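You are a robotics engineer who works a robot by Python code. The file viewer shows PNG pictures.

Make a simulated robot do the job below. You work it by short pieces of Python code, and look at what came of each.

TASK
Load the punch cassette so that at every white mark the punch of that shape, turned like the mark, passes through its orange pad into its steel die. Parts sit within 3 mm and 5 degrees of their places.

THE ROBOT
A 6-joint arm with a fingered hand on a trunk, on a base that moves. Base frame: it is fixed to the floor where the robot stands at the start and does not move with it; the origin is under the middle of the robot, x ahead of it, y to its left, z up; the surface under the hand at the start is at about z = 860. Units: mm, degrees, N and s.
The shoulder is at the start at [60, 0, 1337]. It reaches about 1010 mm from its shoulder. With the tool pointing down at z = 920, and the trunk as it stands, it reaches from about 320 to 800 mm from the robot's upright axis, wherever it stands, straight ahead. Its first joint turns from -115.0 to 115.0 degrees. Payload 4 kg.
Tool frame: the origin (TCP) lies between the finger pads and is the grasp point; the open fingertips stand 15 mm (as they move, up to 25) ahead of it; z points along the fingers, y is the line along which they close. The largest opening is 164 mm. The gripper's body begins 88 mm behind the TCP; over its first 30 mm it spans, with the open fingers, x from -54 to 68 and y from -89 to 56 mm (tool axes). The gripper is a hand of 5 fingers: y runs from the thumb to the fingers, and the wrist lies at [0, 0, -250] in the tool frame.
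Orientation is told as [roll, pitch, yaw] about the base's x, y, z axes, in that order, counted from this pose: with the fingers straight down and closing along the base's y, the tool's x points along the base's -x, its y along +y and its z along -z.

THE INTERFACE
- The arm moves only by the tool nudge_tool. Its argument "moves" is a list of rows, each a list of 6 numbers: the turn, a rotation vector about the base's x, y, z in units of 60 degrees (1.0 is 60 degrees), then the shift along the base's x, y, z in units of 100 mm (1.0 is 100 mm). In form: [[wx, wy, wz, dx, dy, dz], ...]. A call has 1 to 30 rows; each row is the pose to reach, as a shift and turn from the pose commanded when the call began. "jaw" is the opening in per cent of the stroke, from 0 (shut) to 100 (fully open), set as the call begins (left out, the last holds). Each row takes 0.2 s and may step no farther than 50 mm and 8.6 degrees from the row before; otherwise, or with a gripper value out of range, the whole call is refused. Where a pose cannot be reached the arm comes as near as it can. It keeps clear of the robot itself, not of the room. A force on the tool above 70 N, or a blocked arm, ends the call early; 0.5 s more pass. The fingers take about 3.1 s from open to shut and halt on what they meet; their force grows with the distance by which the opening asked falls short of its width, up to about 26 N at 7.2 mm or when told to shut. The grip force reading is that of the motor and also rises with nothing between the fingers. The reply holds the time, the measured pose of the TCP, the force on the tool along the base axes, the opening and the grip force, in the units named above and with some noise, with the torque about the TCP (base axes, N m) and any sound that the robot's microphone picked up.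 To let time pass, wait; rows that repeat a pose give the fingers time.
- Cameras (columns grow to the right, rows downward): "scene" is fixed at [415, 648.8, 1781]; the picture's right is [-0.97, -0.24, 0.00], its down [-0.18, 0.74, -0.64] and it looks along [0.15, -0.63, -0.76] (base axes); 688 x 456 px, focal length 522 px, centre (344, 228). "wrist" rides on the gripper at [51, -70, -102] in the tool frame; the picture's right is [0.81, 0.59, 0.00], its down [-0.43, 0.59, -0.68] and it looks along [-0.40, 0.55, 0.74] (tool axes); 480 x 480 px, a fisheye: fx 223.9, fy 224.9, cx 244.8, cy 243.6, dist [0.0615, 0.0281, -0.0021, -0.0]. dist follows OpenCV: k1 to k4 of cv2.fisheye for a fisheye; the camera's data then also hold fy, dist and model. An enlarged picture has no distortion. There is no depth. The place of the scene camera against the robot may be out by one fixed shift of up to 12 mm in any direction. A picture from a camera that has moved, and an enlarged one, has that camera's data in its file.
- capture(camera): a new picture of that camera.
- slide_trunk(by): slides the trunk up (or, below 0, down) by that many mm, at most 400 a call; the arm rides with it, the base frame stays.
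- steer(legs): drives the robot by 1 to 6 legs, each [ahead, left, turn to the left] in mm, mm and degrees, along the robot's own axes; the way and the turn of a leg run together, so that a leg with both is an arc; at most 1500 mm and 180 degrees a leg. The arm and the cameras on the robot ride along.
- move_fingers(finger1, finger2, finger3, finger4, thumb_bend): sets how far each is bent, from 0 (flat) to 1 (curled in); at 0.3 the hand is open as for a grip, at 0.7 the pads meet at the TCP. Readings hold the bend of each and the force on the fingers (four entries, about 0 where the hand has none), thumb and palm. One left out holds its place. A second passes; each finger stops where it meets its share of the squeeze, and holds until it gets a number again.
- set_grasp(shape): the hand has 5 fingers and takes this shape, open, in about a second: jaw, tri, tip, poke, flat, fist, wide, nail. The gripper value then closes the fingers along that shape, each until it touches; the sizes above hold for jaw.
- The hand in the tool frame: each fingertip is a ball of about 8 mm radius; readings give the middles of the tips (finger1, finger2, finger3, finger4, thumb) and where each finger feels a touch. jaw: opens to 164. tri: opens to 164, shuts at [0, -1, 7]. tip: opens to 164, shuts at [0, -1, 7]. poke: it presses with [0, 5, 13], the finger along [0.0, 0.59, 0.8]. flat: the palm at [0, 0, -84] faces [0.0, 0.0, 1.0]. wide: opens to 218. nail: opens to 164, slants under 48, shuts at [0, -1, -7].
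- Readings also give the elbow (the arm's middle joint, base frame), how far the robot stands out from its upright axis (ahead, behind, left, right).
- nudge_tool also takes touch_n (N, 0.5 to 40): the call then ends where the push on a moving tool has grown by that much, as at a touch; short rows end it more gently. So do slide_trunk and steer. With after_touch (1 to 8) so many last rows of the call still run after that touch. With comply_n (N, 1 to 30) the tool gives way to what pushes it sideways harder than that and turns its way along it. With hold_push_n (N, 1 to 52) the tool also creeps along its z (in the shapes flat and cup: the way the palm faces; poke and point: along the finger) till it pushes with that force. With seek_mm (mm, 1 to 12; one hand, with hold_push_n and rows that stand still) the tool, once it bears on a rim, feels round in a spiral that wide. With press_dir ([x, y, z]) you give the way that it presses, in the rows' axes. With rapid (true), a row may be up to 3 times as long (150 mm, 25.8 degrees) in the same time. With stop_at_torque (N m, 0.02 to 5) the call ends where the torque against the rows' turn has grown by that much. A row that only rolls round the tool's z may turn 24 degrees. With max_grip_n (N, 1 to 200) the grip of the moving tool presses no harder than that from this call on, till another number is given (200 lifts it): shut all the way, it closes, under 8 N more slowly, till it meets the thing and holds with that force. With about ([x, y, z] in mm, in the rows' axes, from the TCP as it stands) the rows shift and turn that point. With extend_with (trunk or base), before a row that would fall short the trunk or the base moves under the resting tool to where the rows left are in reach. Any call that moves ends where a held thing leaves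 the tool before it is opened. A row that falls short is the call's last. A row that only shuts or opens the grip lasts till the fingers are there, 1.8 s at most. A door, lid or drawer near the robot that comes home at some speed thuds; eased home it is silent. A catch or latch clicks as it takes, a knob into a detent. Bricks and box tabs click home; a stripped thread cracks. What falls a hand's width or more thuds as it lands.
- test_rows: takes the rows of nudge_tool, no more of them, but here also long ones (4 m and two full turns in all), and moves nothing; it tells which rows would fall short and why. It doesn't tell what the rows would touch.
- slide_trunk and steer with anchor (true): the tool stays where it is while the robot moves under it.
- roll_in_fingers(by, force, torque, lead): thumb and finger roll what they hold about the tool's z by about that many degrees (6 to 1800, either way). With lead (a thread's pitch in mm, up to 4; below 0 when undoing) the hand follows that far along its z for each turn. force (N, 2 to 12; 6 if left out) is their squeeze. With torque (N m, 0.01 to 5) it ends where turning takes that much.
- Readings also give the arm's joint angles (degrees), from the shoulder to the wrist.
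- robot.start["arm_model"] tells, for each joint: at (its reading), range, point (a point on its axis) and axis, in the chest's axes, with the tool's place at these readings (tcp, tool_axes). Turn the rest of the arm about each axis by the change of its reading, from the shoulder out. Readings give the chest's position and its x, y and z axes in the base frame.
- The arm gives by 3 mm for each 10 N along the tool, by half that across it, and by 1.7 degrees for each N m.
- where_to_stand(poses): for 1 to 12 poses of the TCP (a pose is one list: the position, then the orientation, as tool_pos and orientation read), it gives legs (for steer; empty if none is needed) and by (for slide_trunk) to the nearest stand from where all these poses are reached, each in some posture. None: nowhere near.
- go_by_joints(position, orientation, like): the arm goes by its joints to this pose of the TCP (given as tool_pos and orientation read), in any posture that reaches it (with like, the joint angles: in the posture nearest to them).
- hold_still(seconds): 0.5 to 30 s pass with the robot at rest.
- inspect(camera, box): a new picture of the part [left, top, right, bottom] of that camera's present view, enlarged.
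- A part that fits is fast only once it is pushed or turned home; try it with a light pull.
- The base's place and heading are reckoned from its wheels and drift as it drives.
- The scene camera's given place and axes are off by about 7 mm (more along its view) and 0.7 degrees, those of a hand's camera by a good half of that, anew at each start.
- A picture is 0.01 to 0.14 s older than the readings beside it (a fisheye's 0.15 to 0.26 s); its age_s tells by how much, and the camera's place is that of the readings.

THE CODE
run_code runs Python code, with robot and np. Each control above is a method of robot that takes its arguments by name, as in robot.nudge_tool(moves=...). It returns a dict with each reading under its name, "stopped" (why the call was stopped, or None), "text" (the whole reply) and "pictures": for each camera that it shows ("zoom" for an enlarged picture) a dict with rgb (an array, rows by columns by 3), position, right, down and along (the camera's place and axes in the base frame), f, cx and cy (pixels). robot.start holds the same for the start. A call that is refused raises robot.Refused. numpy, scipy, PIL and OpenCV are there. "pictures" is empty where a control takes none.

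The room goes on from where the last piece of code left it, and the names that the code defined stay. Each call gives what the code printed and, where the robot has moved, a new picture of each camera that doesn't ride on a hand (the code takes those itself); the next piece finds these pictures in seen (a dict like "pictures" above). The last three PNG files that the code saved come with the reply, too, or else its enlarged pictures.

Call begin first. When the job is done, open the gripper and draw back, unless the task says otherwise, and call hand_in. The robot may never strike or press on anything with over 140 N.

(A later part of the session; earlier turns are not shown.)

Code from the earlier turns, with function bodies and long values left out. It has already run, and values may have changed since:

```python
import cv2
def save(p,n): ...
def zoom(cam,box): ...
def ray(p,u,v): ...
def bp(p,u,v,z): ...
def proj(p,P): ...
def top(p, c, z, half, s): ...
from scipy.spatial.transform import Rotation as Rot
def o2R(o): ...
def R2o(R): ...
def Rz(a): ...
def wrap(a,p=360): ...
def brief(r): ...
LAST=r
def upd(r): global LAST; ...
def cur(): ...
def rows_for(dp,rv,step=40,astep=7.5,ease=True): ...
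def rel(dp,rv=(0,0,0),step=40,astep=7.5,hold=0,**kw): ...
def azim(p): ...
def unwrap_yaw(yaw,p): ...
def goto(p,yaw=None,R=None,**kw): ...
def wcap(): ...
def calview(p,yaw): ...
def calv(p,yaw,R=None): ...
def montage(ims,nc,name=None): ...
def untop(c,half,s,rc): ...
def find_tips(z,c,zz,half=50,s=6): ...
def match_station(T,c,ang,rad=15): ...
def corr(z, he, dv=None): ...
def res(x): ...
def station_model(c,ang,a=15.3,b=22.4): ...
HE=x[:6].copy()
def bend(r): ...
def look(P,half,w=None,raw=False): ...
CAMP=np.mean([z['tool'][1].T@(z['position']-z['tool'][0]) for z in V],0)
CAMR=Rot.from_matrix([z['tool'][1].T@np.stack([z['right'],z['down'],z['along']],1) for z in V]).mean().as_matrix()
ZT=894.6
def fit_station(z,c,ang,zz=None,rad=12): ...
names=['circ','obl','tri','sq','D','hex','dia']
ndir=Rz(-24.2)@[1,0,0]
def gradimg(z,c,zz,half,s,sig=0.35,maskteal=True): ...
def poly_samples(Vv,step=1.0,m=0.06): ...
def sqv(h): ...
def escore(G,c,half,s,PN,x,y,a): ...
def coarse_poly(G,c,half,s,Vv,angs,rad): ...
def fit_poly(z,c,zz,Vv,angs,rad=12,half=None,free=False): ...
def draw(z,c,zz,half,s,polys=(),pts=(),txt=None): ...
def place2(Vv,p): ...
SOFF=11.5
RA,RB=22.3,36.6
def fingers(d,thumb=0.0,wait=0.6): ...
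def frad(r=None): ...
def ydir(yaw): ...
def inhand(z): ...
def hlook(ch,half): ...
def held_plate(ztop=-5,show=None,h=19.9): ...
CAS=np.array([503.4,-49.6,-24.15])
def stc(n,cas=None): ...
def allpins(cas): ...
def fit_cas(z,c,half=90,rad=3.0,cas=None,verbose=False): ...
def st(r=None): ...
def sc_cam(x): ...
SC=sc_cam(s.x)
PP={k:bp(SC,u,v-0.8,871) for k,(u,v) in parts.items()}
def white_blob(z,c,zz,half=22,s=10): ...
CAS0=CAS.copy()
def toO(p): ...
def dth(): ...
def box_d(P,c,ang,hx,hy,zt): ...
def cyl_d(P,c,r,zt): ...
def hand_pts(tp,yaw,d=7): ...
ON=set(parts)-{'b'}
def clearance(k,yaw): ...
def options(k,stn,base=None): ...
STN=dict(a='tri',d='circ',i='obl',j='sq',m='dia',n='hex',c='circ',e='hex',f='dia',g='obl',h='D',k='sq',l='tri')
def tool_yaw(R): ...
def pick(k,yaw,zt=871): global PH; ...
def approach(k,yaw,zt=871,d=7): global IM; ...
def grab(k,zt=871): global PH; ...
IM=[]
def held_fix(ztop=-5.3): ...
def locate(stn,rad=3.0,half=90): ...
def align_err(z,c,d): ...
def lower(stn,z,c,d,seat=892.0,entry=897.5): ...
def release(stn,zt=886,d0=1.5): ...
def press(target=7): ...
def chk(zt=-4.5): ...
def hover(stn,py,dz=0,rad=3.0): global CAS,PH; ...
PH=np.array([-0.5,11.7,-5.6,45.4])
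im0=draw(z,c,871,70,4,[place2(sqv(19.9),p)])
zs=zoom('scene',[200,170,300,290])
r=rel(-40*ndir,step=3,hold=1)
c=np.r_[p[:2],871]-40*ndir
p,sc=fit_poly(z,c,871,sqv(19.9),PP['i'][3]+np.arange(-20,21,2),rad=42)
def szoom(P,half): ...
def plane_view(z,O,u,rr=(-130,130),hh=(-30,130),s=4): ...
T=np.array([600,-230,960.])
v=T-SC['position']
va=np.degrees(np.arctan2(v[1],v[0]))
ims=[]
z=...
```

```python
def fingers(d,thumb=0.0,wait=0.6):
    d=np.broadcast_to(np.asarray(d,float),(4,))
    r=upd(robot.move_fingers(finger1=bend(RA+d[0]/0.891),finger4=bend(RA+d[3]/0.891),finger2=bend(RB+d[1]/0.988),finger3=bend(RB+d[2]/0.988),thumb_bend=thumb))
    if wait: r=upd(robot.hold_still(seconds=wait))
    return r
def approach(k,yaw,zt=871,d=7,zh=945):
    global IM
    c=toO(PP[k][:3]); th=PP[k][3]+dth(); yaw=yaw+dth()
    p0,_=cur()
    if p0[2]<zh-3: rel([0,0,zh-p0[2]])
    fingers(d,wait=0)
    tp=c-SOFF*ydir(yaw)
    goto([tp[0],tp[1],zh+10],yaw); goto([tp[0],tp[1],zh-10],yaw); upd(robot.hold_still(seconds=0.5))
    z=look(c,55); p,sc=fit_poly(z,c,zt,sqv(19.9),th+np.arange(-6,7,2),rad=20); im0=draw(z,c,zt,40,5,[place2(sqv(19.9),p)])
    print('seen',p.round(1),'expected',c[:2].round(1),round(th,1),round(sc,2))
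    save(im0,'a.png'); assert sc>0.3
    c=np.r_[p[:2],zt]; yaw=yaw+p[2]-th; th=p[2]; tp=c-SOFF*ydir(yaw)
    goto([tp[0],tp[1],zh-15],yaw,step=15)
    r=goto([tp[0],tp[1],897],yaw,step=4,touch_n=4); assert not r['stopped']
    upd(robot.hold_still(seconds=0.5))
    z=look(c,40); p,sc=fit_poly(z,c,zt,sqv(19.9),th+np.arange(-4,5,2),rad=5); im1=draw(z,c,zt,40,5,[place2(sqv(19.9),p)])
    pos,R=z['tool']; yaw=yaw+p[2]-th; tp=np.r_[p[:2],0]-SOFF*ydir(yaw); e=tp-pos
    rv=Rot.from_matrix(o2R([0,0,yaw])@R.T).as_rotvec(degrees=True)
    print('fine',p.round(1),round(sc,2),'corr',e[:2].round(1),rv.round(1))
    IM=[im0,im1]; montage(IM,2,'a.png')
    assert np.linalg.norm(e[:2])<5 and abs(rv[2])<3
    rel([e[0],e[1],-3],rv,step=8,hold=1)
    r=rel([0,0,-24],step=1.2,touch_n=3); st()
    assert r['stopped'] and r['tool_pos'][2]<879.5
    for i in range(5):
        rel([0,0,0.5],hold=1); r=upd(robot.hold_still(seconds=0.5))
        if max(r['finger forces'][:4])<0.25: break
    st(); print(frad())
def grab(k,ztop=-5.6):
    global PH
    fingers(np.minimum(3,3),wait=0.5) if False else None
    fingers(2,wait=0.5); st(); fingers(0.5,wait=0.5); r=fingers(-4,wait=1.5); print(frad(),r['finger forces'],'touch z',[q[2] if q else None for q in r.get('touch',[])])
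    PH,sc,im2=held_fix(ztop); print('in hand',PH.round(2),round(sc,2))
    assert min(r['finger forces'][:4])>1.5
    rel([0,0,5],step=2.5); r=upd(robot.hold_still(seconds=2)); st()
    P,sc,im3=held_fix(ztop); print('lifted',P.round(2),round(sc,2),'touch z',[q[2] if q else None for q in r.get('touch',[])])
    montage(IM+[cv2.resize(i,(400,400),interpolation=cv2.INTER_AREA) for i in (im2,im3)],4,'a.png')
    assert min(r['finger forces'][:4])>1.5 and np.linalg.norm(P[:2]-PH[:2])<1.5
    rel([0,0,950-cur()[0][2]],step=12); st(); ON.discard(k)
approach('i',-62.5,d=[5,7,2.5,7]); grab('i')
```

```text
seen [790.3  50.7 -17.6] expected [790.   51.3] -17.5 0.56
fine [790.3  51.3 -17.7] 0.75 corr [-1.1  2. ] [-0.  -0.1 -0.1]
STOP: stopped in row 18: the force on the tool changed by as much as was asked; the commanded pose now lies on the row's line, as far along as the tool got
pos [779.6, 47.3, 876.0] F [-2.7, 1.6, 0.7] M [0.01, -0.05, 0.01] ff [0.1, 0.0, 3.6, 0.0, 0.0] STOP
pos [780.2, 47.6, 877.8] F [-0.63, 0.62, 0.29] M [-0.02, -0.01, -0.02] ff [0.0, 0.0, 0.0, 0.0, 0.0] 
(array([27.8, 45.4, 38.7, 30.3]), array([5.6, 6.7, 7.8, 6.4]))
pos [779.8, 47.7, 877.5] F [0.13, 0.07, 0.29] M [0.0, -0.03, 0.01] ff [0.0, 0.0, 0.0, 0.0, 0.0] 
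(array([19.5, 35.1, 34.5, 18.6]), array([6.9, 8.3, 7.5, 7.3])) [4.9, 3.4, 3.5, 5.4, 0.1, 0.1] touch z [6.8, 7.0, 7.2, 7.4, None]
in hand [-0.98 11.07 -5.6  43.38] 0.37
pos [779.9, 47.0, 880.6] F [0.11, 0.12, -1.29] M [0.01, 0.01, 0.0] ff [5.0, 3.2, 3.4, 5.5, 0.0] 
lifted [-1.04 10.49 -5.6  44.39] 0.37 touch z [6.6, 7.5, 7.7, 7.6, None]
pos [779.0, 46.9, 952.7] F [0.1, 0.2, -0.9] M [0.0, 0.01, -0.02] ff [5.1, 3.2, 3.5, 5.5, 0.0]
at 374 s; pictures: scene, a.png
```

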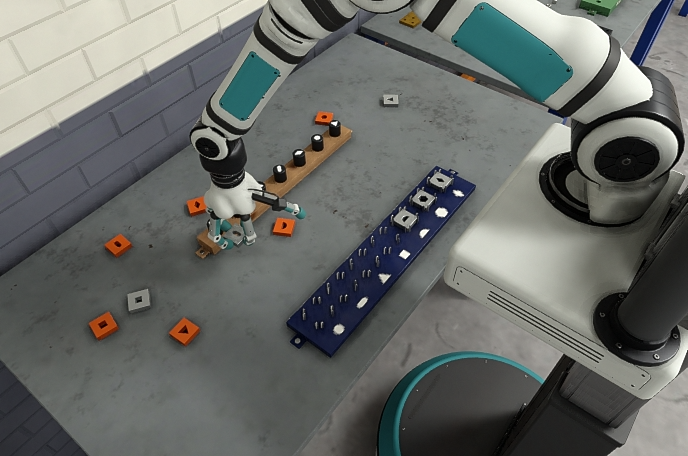

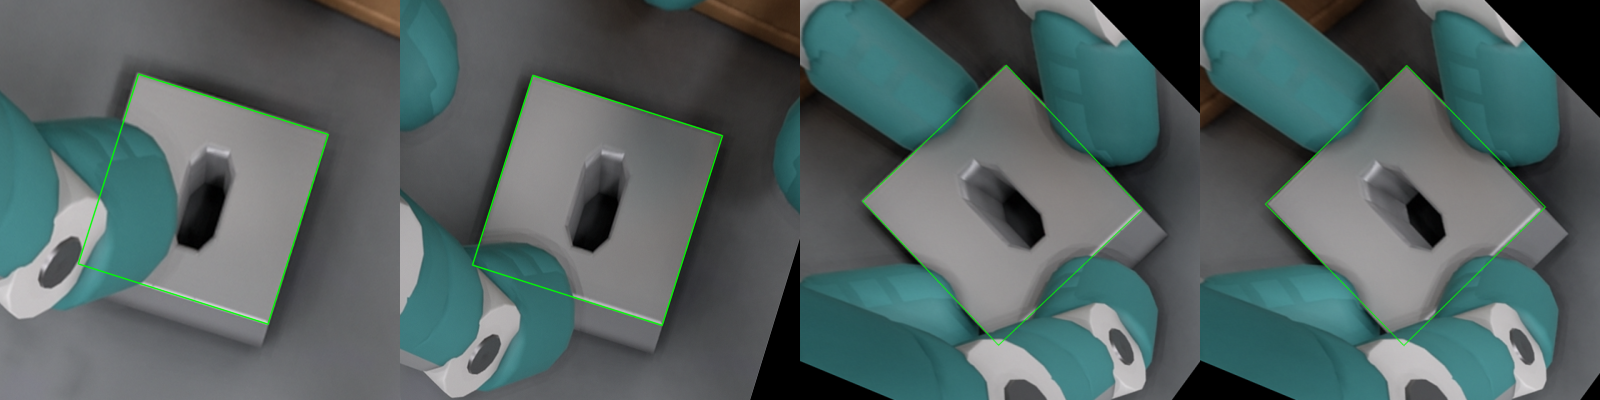

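```python
z,c,d,k,P=hover('obl',-159.15); print(align_err(z,c,d))
```

```text
pos [558.0, 95.7, 921.0] F [-0.22, -0.16, -1.34] M [0.01, 0.01, -0.01] ff [4.9, 3.2, 3.3, 5.3, 0.0] 
in hand now [-1.15 10.69 -5.6  44.69] 0.4 at grasp [-0.98 11.07 -5.6  43.38]
pins [ 0.28  0.9  -0.08 -0.49] 13 0.14
(array([0.41336175, 0.16056437]), np.float64(1.2816717867381158), np.float64(904.1738467919379))
at 380 s; pictures: scene, a.png
```

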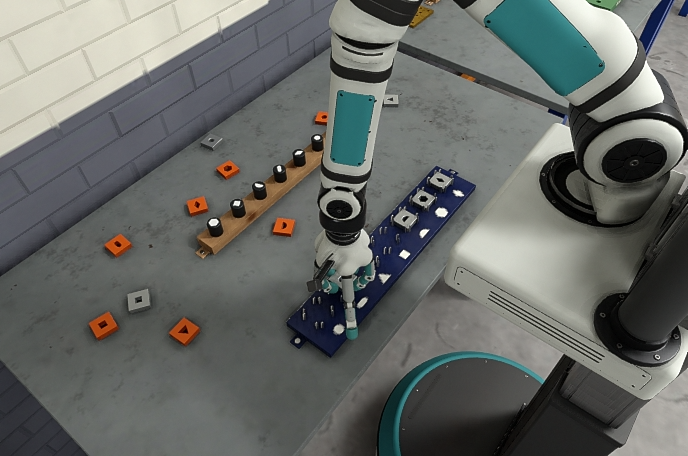

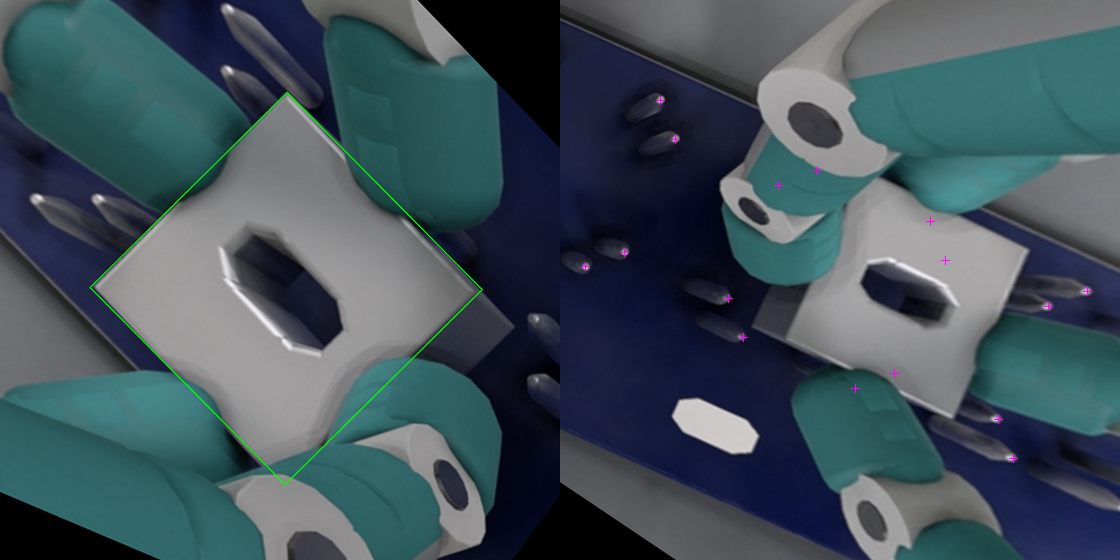

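```python
PH=np.array([-0.9,11.2,-6.2,44.1])
zz=lower('obl',z,c,d)
if zz<895: release('obl',zt=887)
```

```text
err [-0.45 -0.13] 0.57 900.1 14
STOP: stopped in row 21: the force on the tool changed by as much as was asked; the commanded pose now lies on the row's line, as far along as the tool got
pos [559.4, 98.8, 893.0] F [0.75, 4.45, 0.09] M [0.03, 0.0, 0.01] ff [5.3, 3.2, 2.0, 3.2, 0.1] 
pos [557.5, 96.7, 893.4] F [-0.03, 0.06, -0.01] M [0.0, 0.0, 0.0] ff [0.1, 0.1, 0.1, 0.0, 0.0] 
seated: offset [0.57 0.29] top z 888.4 turn -0.02 15
at 392 s; pictures: scene, b.png
```

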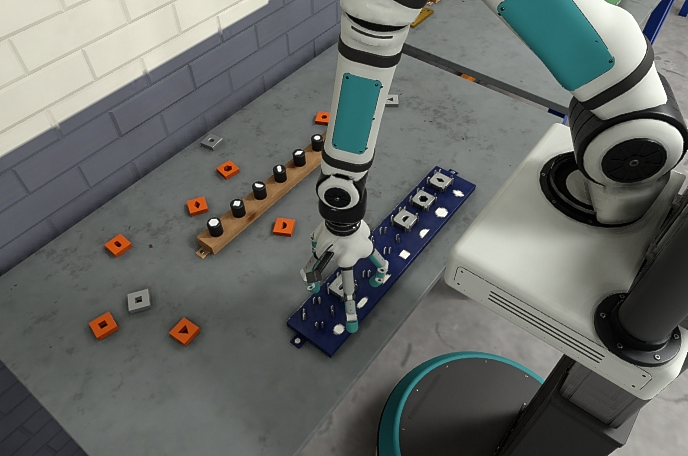

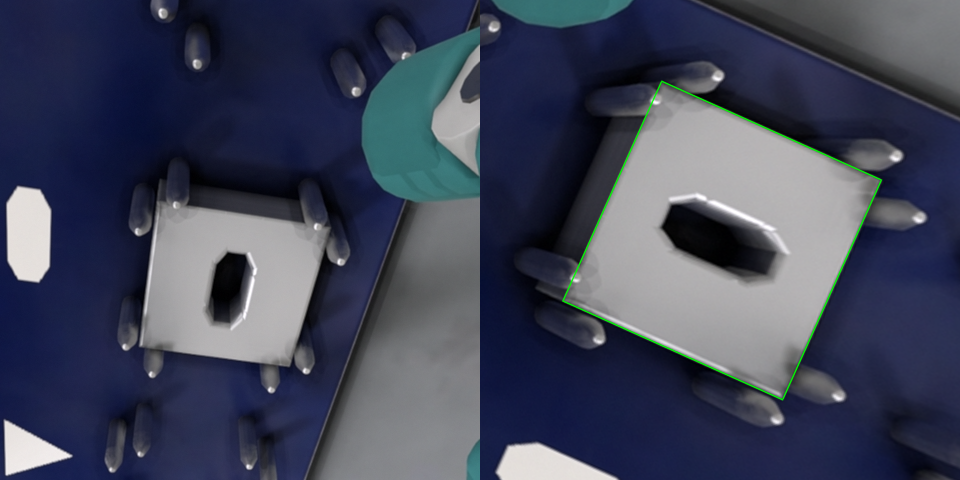

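```python
def hand_pts(tp,yaw,d=7):
    pts=[]
    for ang,r,prof in [(-18,RA+d/.891,0),(54,RB+d,1),(126,RB+d,1),(198,RA+d/.891,0)]:
        u=np.array([-np.cos(np.radians(ang)),np.sin(np.radians(ang)),0])
        for rr,h in [[(0,-7),(9,2),(17.5,11),(24,26),(30,42)],[(0,-7),(8,2),(15,12),(20,28),(24,45)]][prof]: pts.append(u*(r+rr)+[0,0,h])
    for rr,h in [(121,13),(110,28),(98,43),(85,58)]: pts.append([0,-rr,h])
    return np.array(pts)@Rz(yaw).T+tp
for k in 'chefgklajd': print(k,[tuple(float(v) for v in o) for o in options(k,STN[k])[:3]])
approach('h',-40.4); grab('h')
z,c,d,k,P=hover('D',-249.15,dz=0); print(align_err(z,c,d))
```

```text
c [(9.9, -42.4, -69.15, 89.0, 12.0), (9.9, -42.4, 20.85, 89.0, 102.0), (9.9, -42.4, -159.15, 89.0, 78.0)]
h [(12.3, -130.4, 20.85, 27.0, 143.0), (13.2, -40.4, -249.15, 63.0, 127.0), (5.5, -220.4, -69.15, 117.0, 53.0)]
e [(17.4, -168.6, -159.15, 59.0, 26.0), (25.0, -258.6, -249.15, 149.0, 116.0), (25.0, 11.4, 20.85, 121.0, 154.0)]
f [(19.7, -188.9, -159.15, 88.0, 17.0), (6.0, -8.9, -159.15, 92.0, 17.0), (-10.0, -98.9, -69.15, 2.0, 73.0)]
g [(25.0, -72.2, -159.15, 18.0, 69.0), (25.0, -162.2, -69.15, 72.0, 21.0), (25.0, 17.8, -69.15, 108.0, 21.0)]
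k [(4.0, -82.5, -69.15, 5.0, 42.0), (4.0, -82.5, -159.15, 5.0, 48.0), (4.0, -82.5, 20.85, 5.0, 132.0)]
l [(25.0, 25.0, -159.15, 102.0, 59.0), (25.0, -65.0, -249.15, 12.0, 149.0), (25.0, -155.0, 20.85, 78.0, 121.0)]
a [(25.0, -121.9, -159.15, 24.0, 59.0), (25.0, -31.9, -69.15, 114.0, 31.0), (25.0, -211.9, -249.15, 66.0, 149.0)]
j [(15.9, -193.0, -159.15, 111.0, 48.0), (15.9, -193.0, -249.15, 111.0, 138.0), (15.9, -193.0, -69.15, 111.0, 42.0)]
d [(25.0, -60.3, -69.15, 53.0, 12.0), (25.0, 29.7, 20.85, 143.0, 102.0), (25.0, -60.3, 20.85, 53.0, 102.0)]
seen [729.7 -47.3   5. ] expected [732.  -48.8] 4.6 0.5
fine [729.9 -48.9   4.8] 0.63 corr [-0.7  0.8] [ 0.2 -0.  -0.3]
STOP: stopped in row 16: the force on the tool changed by as much as was asked; the commanded pose now lies on the row's line, as far along as the tool got
pos [722.6, -55.6, 876.0] F [0.0, 0.5, 0.2] M [0.02, 0.02, 0.01] ff [0.3, 0.0, 0.0, 0.0, 0.0] STOP
pos [721.7, -56.5, 876.4] F [-0.04, -0.17, 0.1] M [-0.01, 0.0, 0.01] ff [0.1, 0.1, 0.1, 0.0, 0.0] 
(array([30.7, 45.4, 45.9, 30.6]), array([7.5, 6.7, 6.9, 7. ]))
pos [721.7, -56.5, 876.4] F [0.09, -0.25, -0.2] M [0.0, 0.02, 0.0] ff [0.0, 0.0, 0.0, 0.0, 0.0] 
(array([19.1, 35.2, 34.8, 18.9]), array([7.3, 6.4, 6.5, 6.6])) [5.9, 3.8, 3.7, 5.8, 0.0, 0.0] touch z [6.6, 7.4, 6.4, 7.3, None]
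in hand [-0.77 10.82 -5.6  45.2 ] 0.36
pos [723.9, -55.3, 882.2] F [-0.01, -0.1, -0.11] M [0.01, -0.03, 0.0] ff [5.9, 4.0, 3.6, 5.7, 0.0] 
lifted [-1.03 10.57 -5.6  45.4 ] 0.35 touch z [7.3, 7.0, 7.2, 6.3, None]
pos [722.0, -53.1, 948.6] F [-0.5, -0.8, 0.6] M [-0.02, 0.0, -0.03] ff [5.9, 4.0, 3.5, 5.7, 0.1] 
pos [484.6, -113.3, 920.3] F [0.0, -0.06, -0.15] M [0.02, 0.01, -0.02] ff [5.7, 4.0, 3.5, 5.7, 0.0] 
in hand now [-0.81 11.3  -5.6  45.04] 0.4 at grasp [-0.77 10.82 -5.6  45.2 ]
pins [ 1.14 -0.13  0.11 -0.11] 6 0.09
(array([-1.37095793,  1.00010828]), np.float64(-0.19595835630084935), np.float64(904.6175501991341))
at 427 s; pictures: scene, a.png
```

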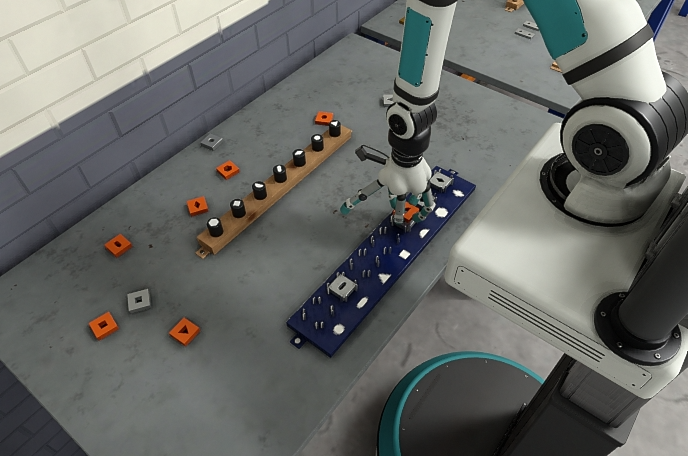

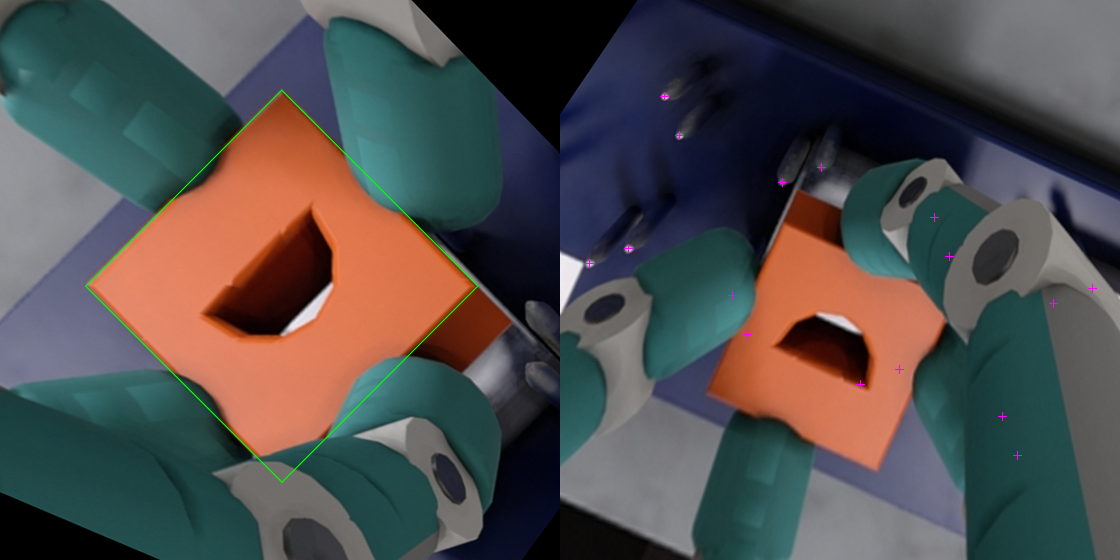

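```python
PH=np.array([-0.7,11.7,-5.6,45.1])
zz=lower('D',z,c,d,seat=904)
if zz<907: release('D',zt=899)
```

```text
err [ 0.32 -0.59] 0.61 899.6 5
STOP: stopped in row 10: the force on the tool changed by as much as was asked; the commanded pose now lies on the row's line, as far along as the tool got
pos [483.6, -112.2, 904.6] F [-0.28, 0.24, 0.5] M [-0.01, 0.05, 0.0] ff [6.2, 4.3, 4.1, 5.9, 0.1] 
pos [483.8, -112.3, 904.6] F [-0.06, 0.34, 0.13] M [-0.01, 0.0, -0.03] ff [0.0, 0.0, 0.1, 0.0, 0.0] 
seated: offset [0.62 0.  ] top z 899.6 turn -0.38 10
at 437 s; pictures: scene, b.png
```

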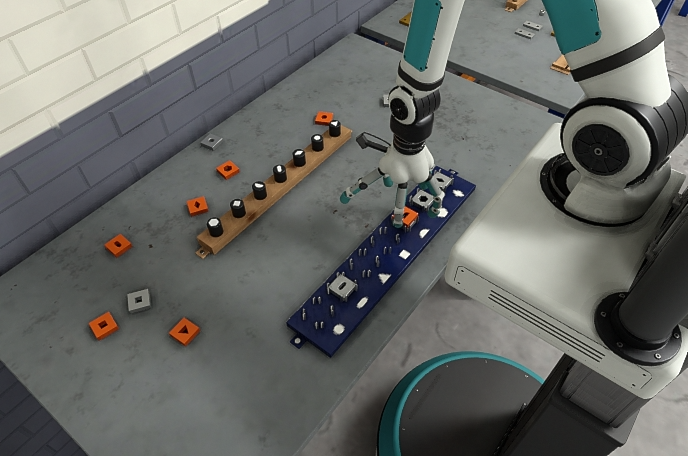

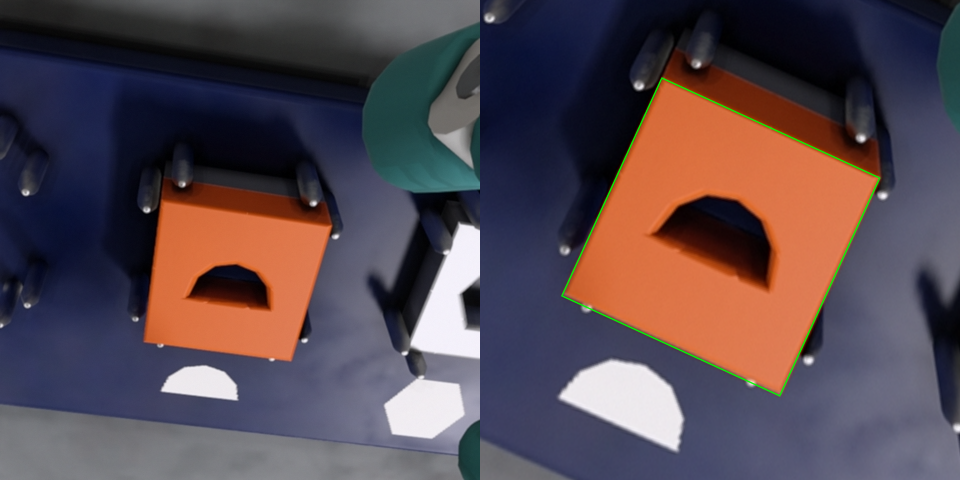

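```python
def base_to(n,t):
    tgt=toO(np.r_[(Rz(-24.15)@[n,t,0])[:2],0])[:2]; b=np.array(LAST['robot x, y, heading'])
    d=Rz(-b[2])[:2,:2]@(tgt-b[:2])
    assert cur()[0][2]>944
    r=upd(robot.steer(legs=[[float(d[0]),float(d[1]),0.0]]))
    print('base',r['robot x, y, heading'],'stop',r['stopped'],'ff',r['finger forces'][:4]); assert not r['stopped']
def nt(p): return (Rz(24.15)[:2,:2]@np.asarray(p)[:2]).round(0)
print({k:nt(PP[k]).tolist() for k in ON}, nt([148.5,87.2]))
rel([0,0,960-cur()[0][2]])
base_to(170,290)
print(options('j','sq')[:3])
approach('j',-193); grab('j')
```

```text
{'e': [920.0, 204.0], 'l': [665.0, 565.0], 'f': [890.0, 331.0], 'j': [790.0, 574.0], 'c': [857.0, -91.0], 'd': [1029.0, 157.0], 'k': [799.0, 653.0], 'a': [758.0, -262.0], 'g': [940.0, 514.0]} [100. 140.]
base [277.1, 194.4, -24.0] stop None ff [0.0, 0.0, 0.0, 0.0]
[(np.float64(15.9), np.float64(-193.0), -159.15, 104, 48), (np.float64(15.9), np.float64(-193.0), -249.15, 104, 138), (np.float64(15.9), np.float64(-193.0), -69.15, 104, 42)]
seen [952.8 202.8  32.3] expected [956.3 200.7] 32.0 0.61
fine [953.8 202.6  32.3] 0.58 corr [-0.5  0.1] [-0.   0.1  0. ]
STOP: stopped in row 18: the force on the tool changed by as much as was asked; the commanded pose now lies on the row's line, as far along as the tool got
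pos [954.3, 212.9, 875.7] F [0.3, -0.3, 2.4] M [-0.02, -0.08, 0.01] ff [2.2, 0.1, 0.0, 0.1, 0.0] STOP
pos [954.0, 213.2, 875.7] F [0.34, -0.25, 0.15] M [0.0, 0.04, -0.02] ff [0.0, 0.0, 0.0, 0.0, 0.0] 
(array([31.2, 44.3, 44. , 30.5]), array([7. , 6.7, 7.1, 7.2]))
pos [954.0, 213.2, 875.7] F [-0.04, 0.17, 0.18] M [-0.01, 0.06, 0.06] ff [0.0, 0.0, 0.0, 0.0, 0.1] 
(array([19. , 35.2, 35. , 19.5]), array([6.5, 7.1, 7. , 7.6])) [6.5, 2.9, 3.4, 5.9, 0.0, 0.0] touch z [7.2, 7.4, 6.9, 7.9, None]
in hand [-3.000e-02  1.154e+01 -5.600e+00  4.528e+01] 0.33
pos [953.1, 214.0, 881.3] F [-0.04, -0.03, -1.06] M [0.03, 0.01, 0.02] ff [6.4, 2.8, 3.3, 5.5, 0.0] 
lifted [ 0.31 11.76 -5.6  45.88] 0.33 touch z [6.9, 7.0, 6.4, 7.2, None]
pos [954.3, 214.0, 949.1] F [0.1, 0.1, -1.4] M [0.04, 0.03, -0.04] ff [6.3, 2.9, 3.4, 5.3, 0.0]
at 465 s; pictures: scene, a.png
```

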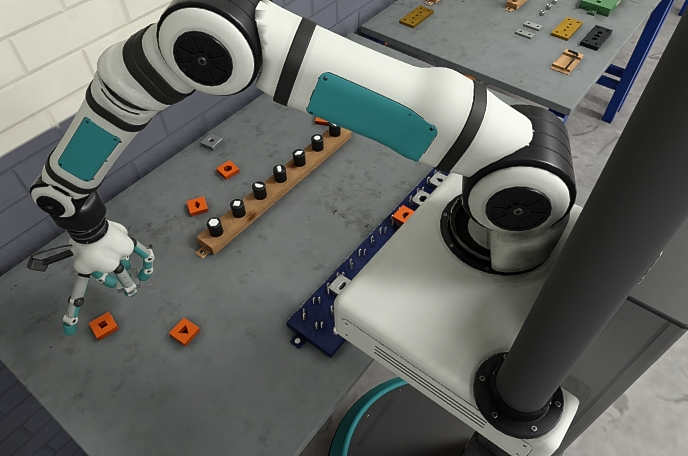

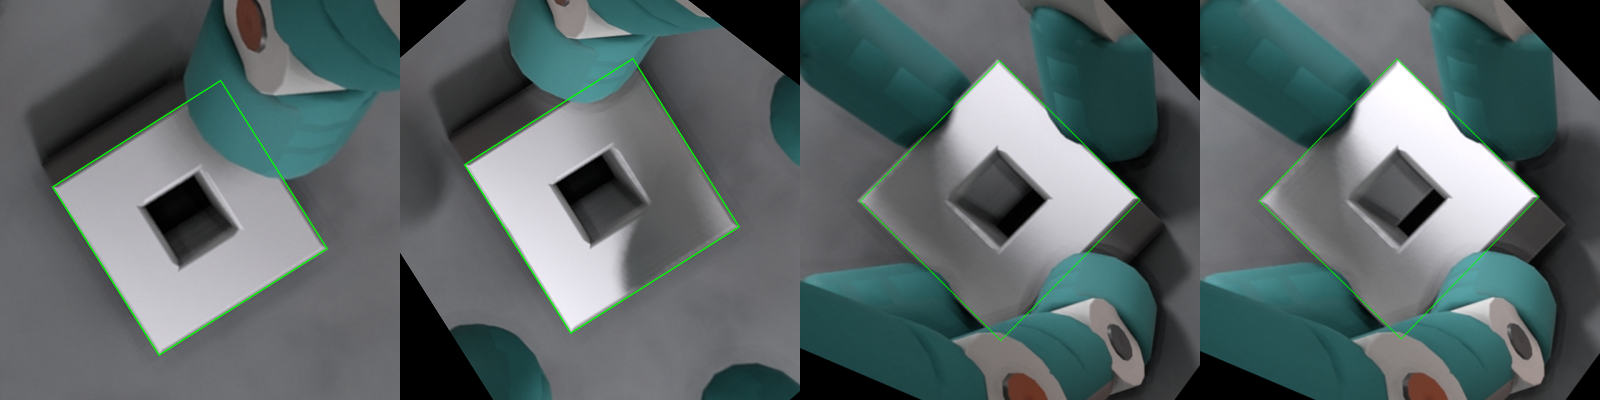

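```python
def set_cas(stn,d):
    global CAS
    c=stc(stn)[:2]+d[:2]; a=CAS[2]+d[2]
    CAS=np.r_[c-(Rz(a)@[0,74*(3-names.index(stn)),0])[:2],a]; print('CAS',CAS.round(2))
def hover(stn,py,dz=0,rad=7.0):
    c=stc(stn); yaw=py+dth(); tp=c-SOFF*ydir(yaw)
    goto([tp[0],tp[1],950+dz],yaw,step=25,astep=6)
    goto([tp[0],tp[1],924+dz],yaw,step=15); upd(robot.hold_still(seconds=0.5)); st()
    P,sc,im=held_fix(PH[2]); print('in hand now',P.round(2),round(sc,2),'at grasp',PH.round(2))
    z,c,d,k,e=locate(stn,rad); print('pins',d.round(2),k,round(e,2))
    montage([im,draw(z,c,ZT,70,4,pts=allpins(CAS)+d[:2])],2,'a.png')
    if k>=5 and np.linalg.norm(d[:2])>1.5:
        set_cas(stn,d); c=stc(stn); d=np.r_[0,0,0,d[3]]
    return z,c,d,k,P
base_to(100,140)
z,c,d,k,P=hover('sq',-159.15); print(align_err(z,c,d))
```

```text
base [147.0, 86.8, -23.9] stop None ff [6.3, 2.9, 3.4, 5.4]
pos [498.6, -38.9, 923.3] F [0.1, 0.08, -1.3] M [-0.01, 0.05, -0.04] ff [6.2, 3.0, 3.5, 5.1, 0.1] 
in hand now [ 0.27 11.81 -5.6  46.21] 0.42 at grasp [-3.000e-02  1.154e+01 -5.600e+00  4.528e+01]
pins [ 1.96  0.51 -0.05 -0.07] 12 0.16
CAS [505.36 -49.09 -24.2 ]
(array([0.74624092, 1.44788331]), np.float64(-0.6674317048007197), np.float64(906.5262484940911))
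at 471 s; pictures: scene, a.png
```

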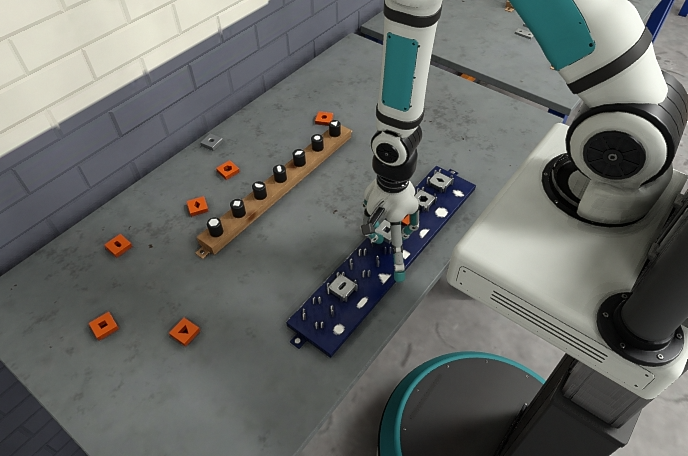

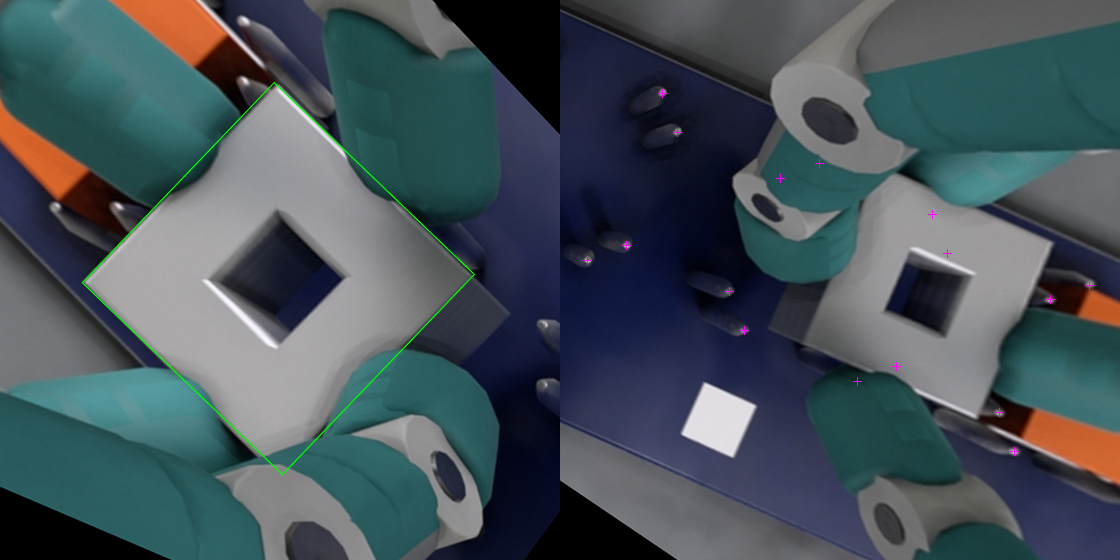

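```python
PH=np.array([0.1,12.0,-5.6,45.6])
zz=lower('sq',z,c,d)
if zz<895: release('sq',zt=887,d0=1.0)
```

```text
err [ 0.05 -0.51] 0.26 899.5 12
STOP: stopped in row 22: the force on the tool changed by as much as was asked; the commanded pose now lies on the row's line, as far along as the tool got
pos [500.5, -37.3, 891.7] F [-0.42, -0.19, -0.17] M [-0.01, 0.01, -0.03] ff [4.1, 2.6, 2.8, 3.8, 0.0] 
pos [500.5, -35.2, 892.5] F [-2.01, -0.67, 1.53] M [0.05, -0.02, 0.04] ff [1.8, 0.0, 0.1, 0.1, 0.0] 
seated: offset [0.87 0.66] top z 888.1 turn 0.09 14
at 484 s; pictures: scene, b.png
```

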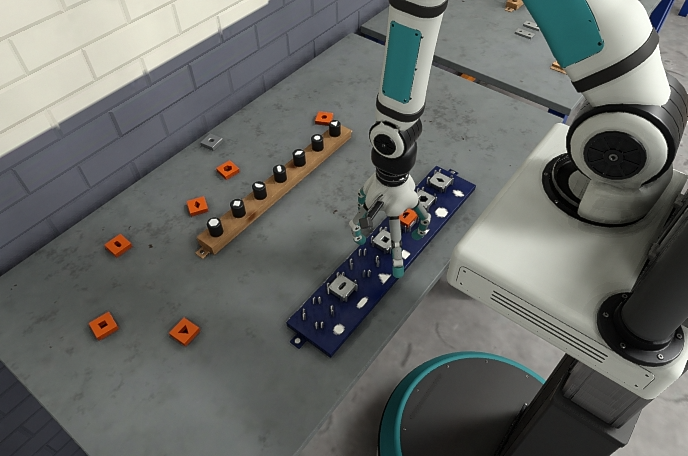

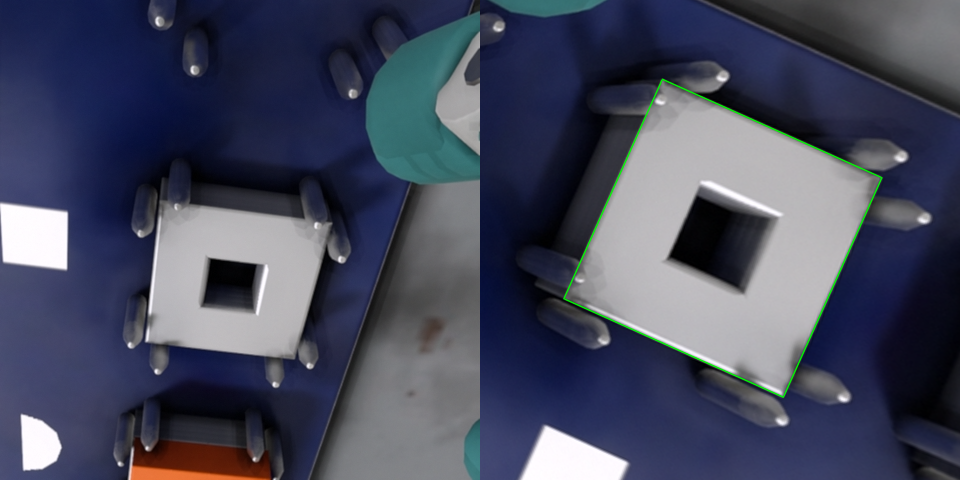

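```python
rel([0,0,960-cur()[0][2]])
base_to(135,40)
approach('a',-121.9); grab('a')
import shutil; shutil.copy('a.png','c.png')
z,c,d,k,P=hover('tri',-159.15); print(align_err(z,c,d))
```

```text
base [142.2, -22.7, -23.9] stop None ff [0.0, 0.0, 0.0, 0.0]
seen [ 587.3 -549.1   13.2] expected [ 586.2 -549.1] 13.1 0.54
fine [ 587.6 -548.5   13.2] 0.76 corr [-0.7  1.5] [-0.2 -0.1  0. ]
STOP: stopped in row 17: the force on the tool changed by as much as was asked; the commanded pose now lies on the row's line, as far along as the tool got
pos [577.5, -541.0, 875.4] F [-0.3, -0.7, 0.5] M [0.03, -0.02, 0.01] ff [0.7, 0.0, 0.0, 0.1, 0.1] STOP
pos [577.8, -541.3, 876.5] F [-0.22, -0.03, 0.1] M [0.04, 0.0, 0.0] ff [0.0, 0.1, 0.0, 0.0, 0.1] 
(array([30.8, 45.1, 45.2, 30.9]), array([7.2, 7.1, 7.6, 7.4]))
pos [577.8, -541.3, 876.5] F [0.38, 0.03, 0.16] M [0.03, -0.02, -0.04] ff [0.1, 0.0, 0.1, 0.0, 0.0] 
(array([19.5, 35.5, 34.8, 18.1]), array([7.4, 6.3, 6.1, 7.3])) [5.1, 4.2, 4.4, 5.7, 0.1, 0.1] touch z [6.2, 6.2, 6.0, 7.6, None]
in hand [-0.2  11.92 -5.6  44.02] 0.33
pos [577.5, -540.2, 882.2] F [0.03, -0.24, -1.29] M [0.02, 0.0, -0.01] ff [5.1, 4.4, 4.4, 5.7, 0.0] 
lifted [-0.2  11.87 -5.6  43.92] 0.32 touch z [7.5, 7.0, 6.5, 7.0, None]
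pos [575.6, -541.7, 950.6] F [-0.2, 0.1, -1.4] M [0.01, 0.03, 0.01] ff [5.1, 4.3, 4.4, 5.8, 0.0] 
pos [531.4, 28.0, 922.7] F [0.1, 0.21, -1.48] M [-0.01, -0.02, 0.01] ff [5.1, 4.3, 4.5, 5.3, 0.0] 
in hand now [-0.53 12.29 -5.6  43.35] 0.39 at grasp [-0.2  11.92 -5.6  44.02]
pins [ 0.14 -0.21 -0.05 -0.89] 13 0.18
(array([-0.38673496,  2.39966921]), np.float64(0.9412364407509699), np.float64(906.7893906865023))
at 521 s; pictures: scene, c.png, a.png
```

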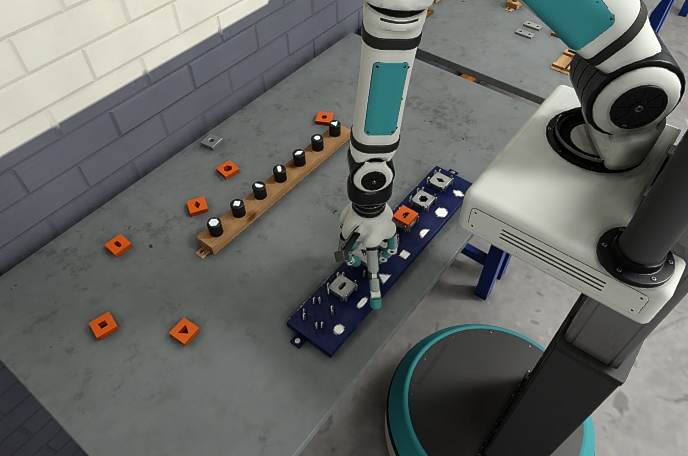

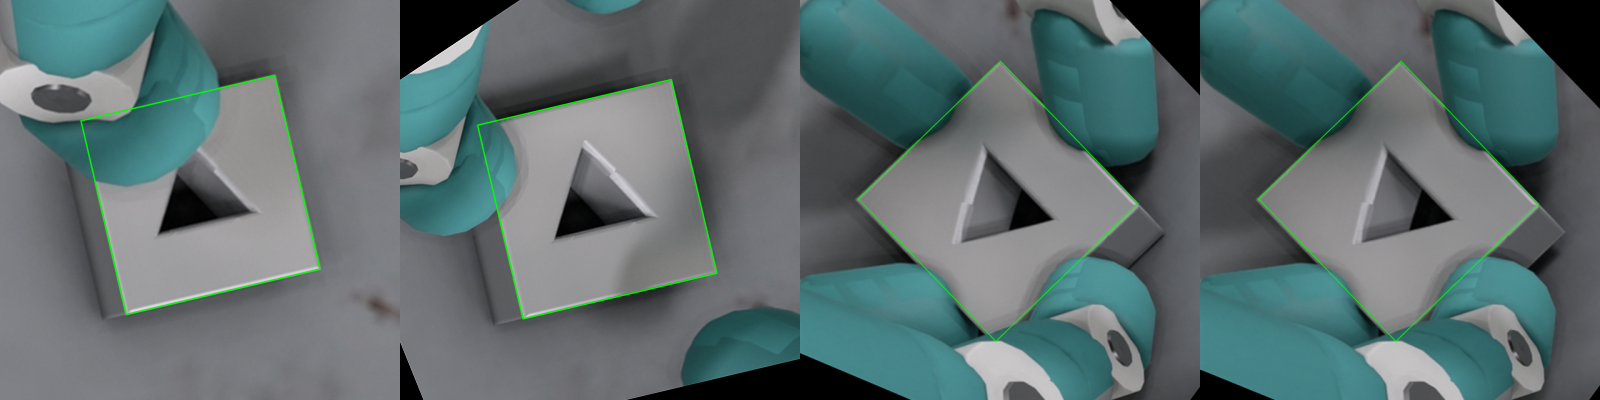

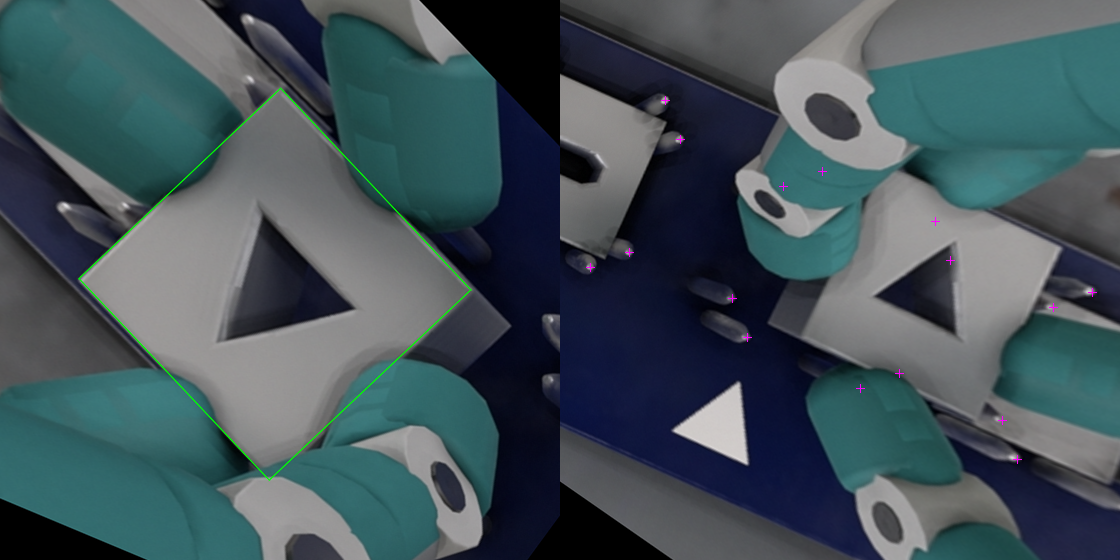

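```python
PH=np.array([-0.4,12.3,-5.6,43.7])
zz=lower('tri',z,c,d)
if zz<895: release('tri',zt=887,d0=1.0)
```

```text
err [-0.21 -0.56] 0.43 899.4 14
STOP: stopped in row 22: the force on the tool changed by as much as was asked; the commanded pose now lies on the row's line, as far along as the tool got
pos [530.9, 30.5, 892.1] F [-0.28, -0.02, 0.34] M [-0.01, -0.02, 0.01] ff [5.5, 4.7, 4.8, 5.7, 0.1] 
pos [531.0, 30.6, 892.1] F [-0.06, -0.05, -0.17] M [0.02, -0.04, 0.0] ff [0.1, 0.0, 0.0, 0.0, 0.0] 
seated: offset [0.47 1.  ] top z 888.5 turn -0.24 14
at 533 s; pictures: scene, b.png
```

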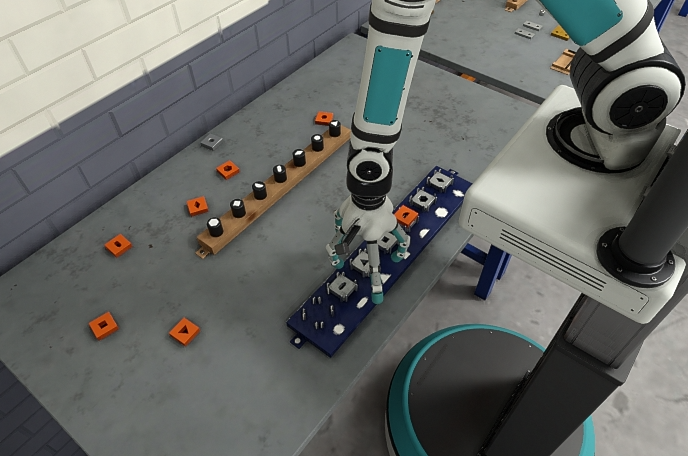

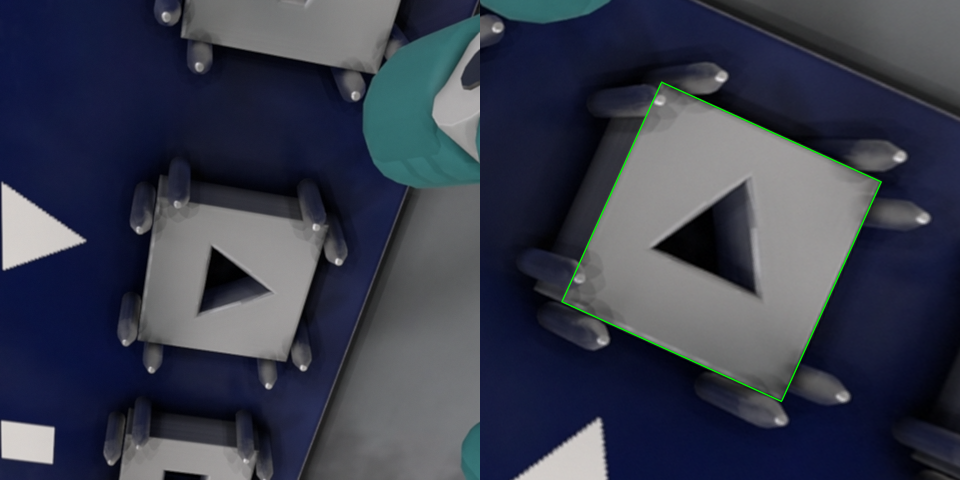

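```python
for u,v in [(355,33),(0,277),(200,139)]: print(nt(bp(SC,u,v,860)))
rel([0,0,980-cur()[0][2]])
def W(n,t,z): return toO(Rz(-24.15)@[n,t,0])+[0,0,z]
goto(W(620,200,990),-114)
base_to(285,110)
print(LAST['chest position'],LAST['stands out'])
upd(robot.move_fingers(finger1=0.3,finger2=0.3,finger3=0.3,finger4=0.3,thumb_bend=0.0))
WV=[]
for n_,t_,z_,yaw in [(900,160,1000,-80),(900,60,1000,-80),(900,160,960,-80)]:
    goto(W(n_,t_,z_),yaw); upd(robot.hold_still(seconds=0.5))
    w=wcap(); z=zoom('wrist',[150,170,350,370]); 
    Rc=np.stack([z['right'],z['down'],z['along']],1); R=Rc@CAMR.T; z['tool']=(z['position']-R@CAMP,R); WV.append(corr(z,HE))
montage([z['rgb'] for z in WV],3,'a.png'); save(w,'b.png')
```

```text
[1055. -488.]
[1074.  716.]
[1067.  165.]
base [310.8, -13.6, -23.7] stop None ff [0.0, 0.0, 0.0, 0.0]
[311.6, -11.9, 1337.6] [562.0, 337.0, 321.0, 308.0]
at 544 s; pictures: scene, a.png, b.png
```

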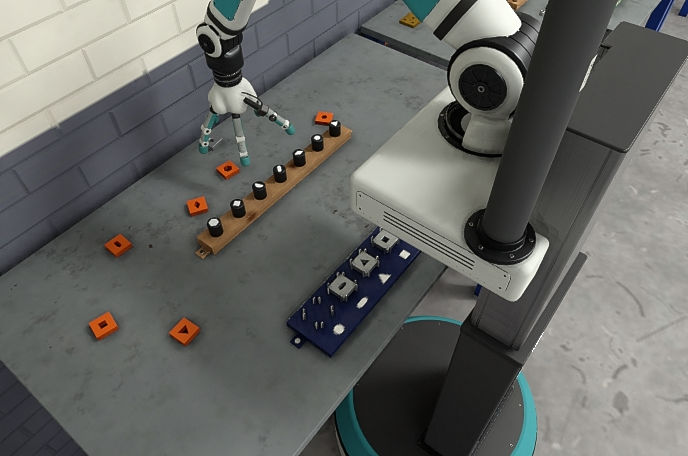

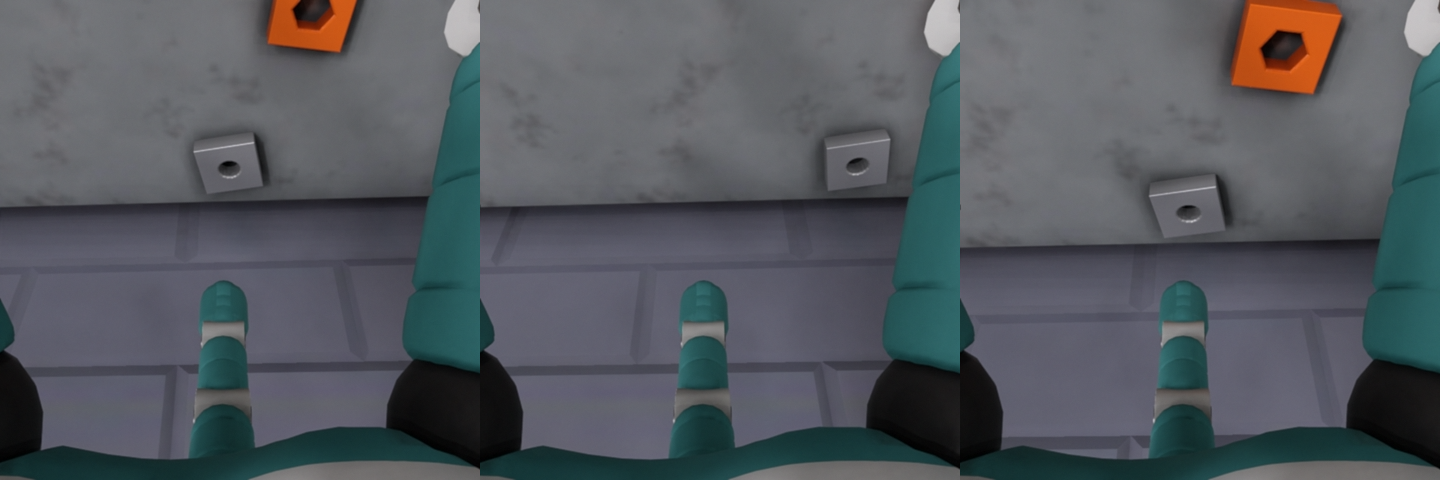

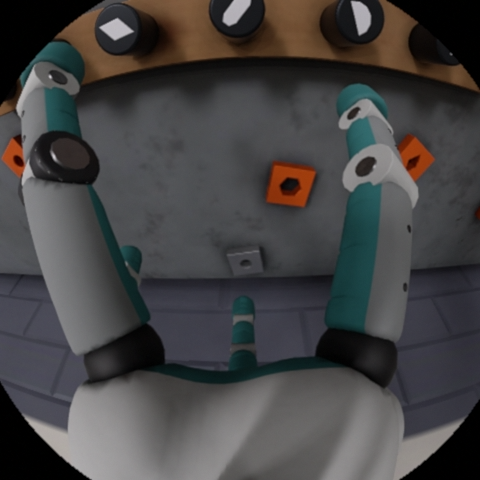

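```python
def triang(obs):
    A=np.zeros((3,3)); b=np.zeros(3)
    for z,(u,v) in obs:
        d=ray(z,np.array(u),np.array(v)); d/=np.linalg.norm(d); M=np.eye(3)-np.outer(d,d); A+=M; b+=M@z['position']
    return np.linalg.solve(A,b)
def ntO(p): return nt(Rz(-dth())[:2,:2]@(np.asarray(p)[:2]-CAS[:2])+CAS0[:2])
P1=triang([(WV[0],(186,265)),(WV[1],(799-480,262)),(WV[2],(1142-960,313))]); print(ntO(P1),P1[2])
P2=triang([(WV[0],(177,369)),(WV[1],(823-480,365)),(WV[2],(1134-960,438))]); print(ntO(P2),P2[2])
print('edge',ntO(bp(WV[2],np.array(100),np.array(246),860)),ntO(bp(WV[2],np.array(350),np.array(241),860)))
c=toO(PP['d'][:3]); p,sc=fit_poly(WV[2],c,871,sqv(19.9),-15+np.arange(-6,7,2),rad=15); print(p,ntO(p))
print(robot.test_rows(moves=[[0,0,0,*((np.r_[c[:2],876]-cur()[0])/100)]])['text'])
```

```text
[1102.  124.] 892.9088024323084
[1094.  125.] 974.6827049341807
edge [1068.   68.] [1069.  241.]
[1001.71988381 -274.70462201  -14.96242861] [1025.  158.]
every row is in reach
fingertips at the last pose, as now bent (base frame): [[961.0, -197.0, 869.0], [1067.0, -212.0, 869.0], [1085.0, -317.0, 869.0], [991.0, -366.0, 869.0], [887.0, -298.0, 889.0]]
at 544 s; pictures: scene
```

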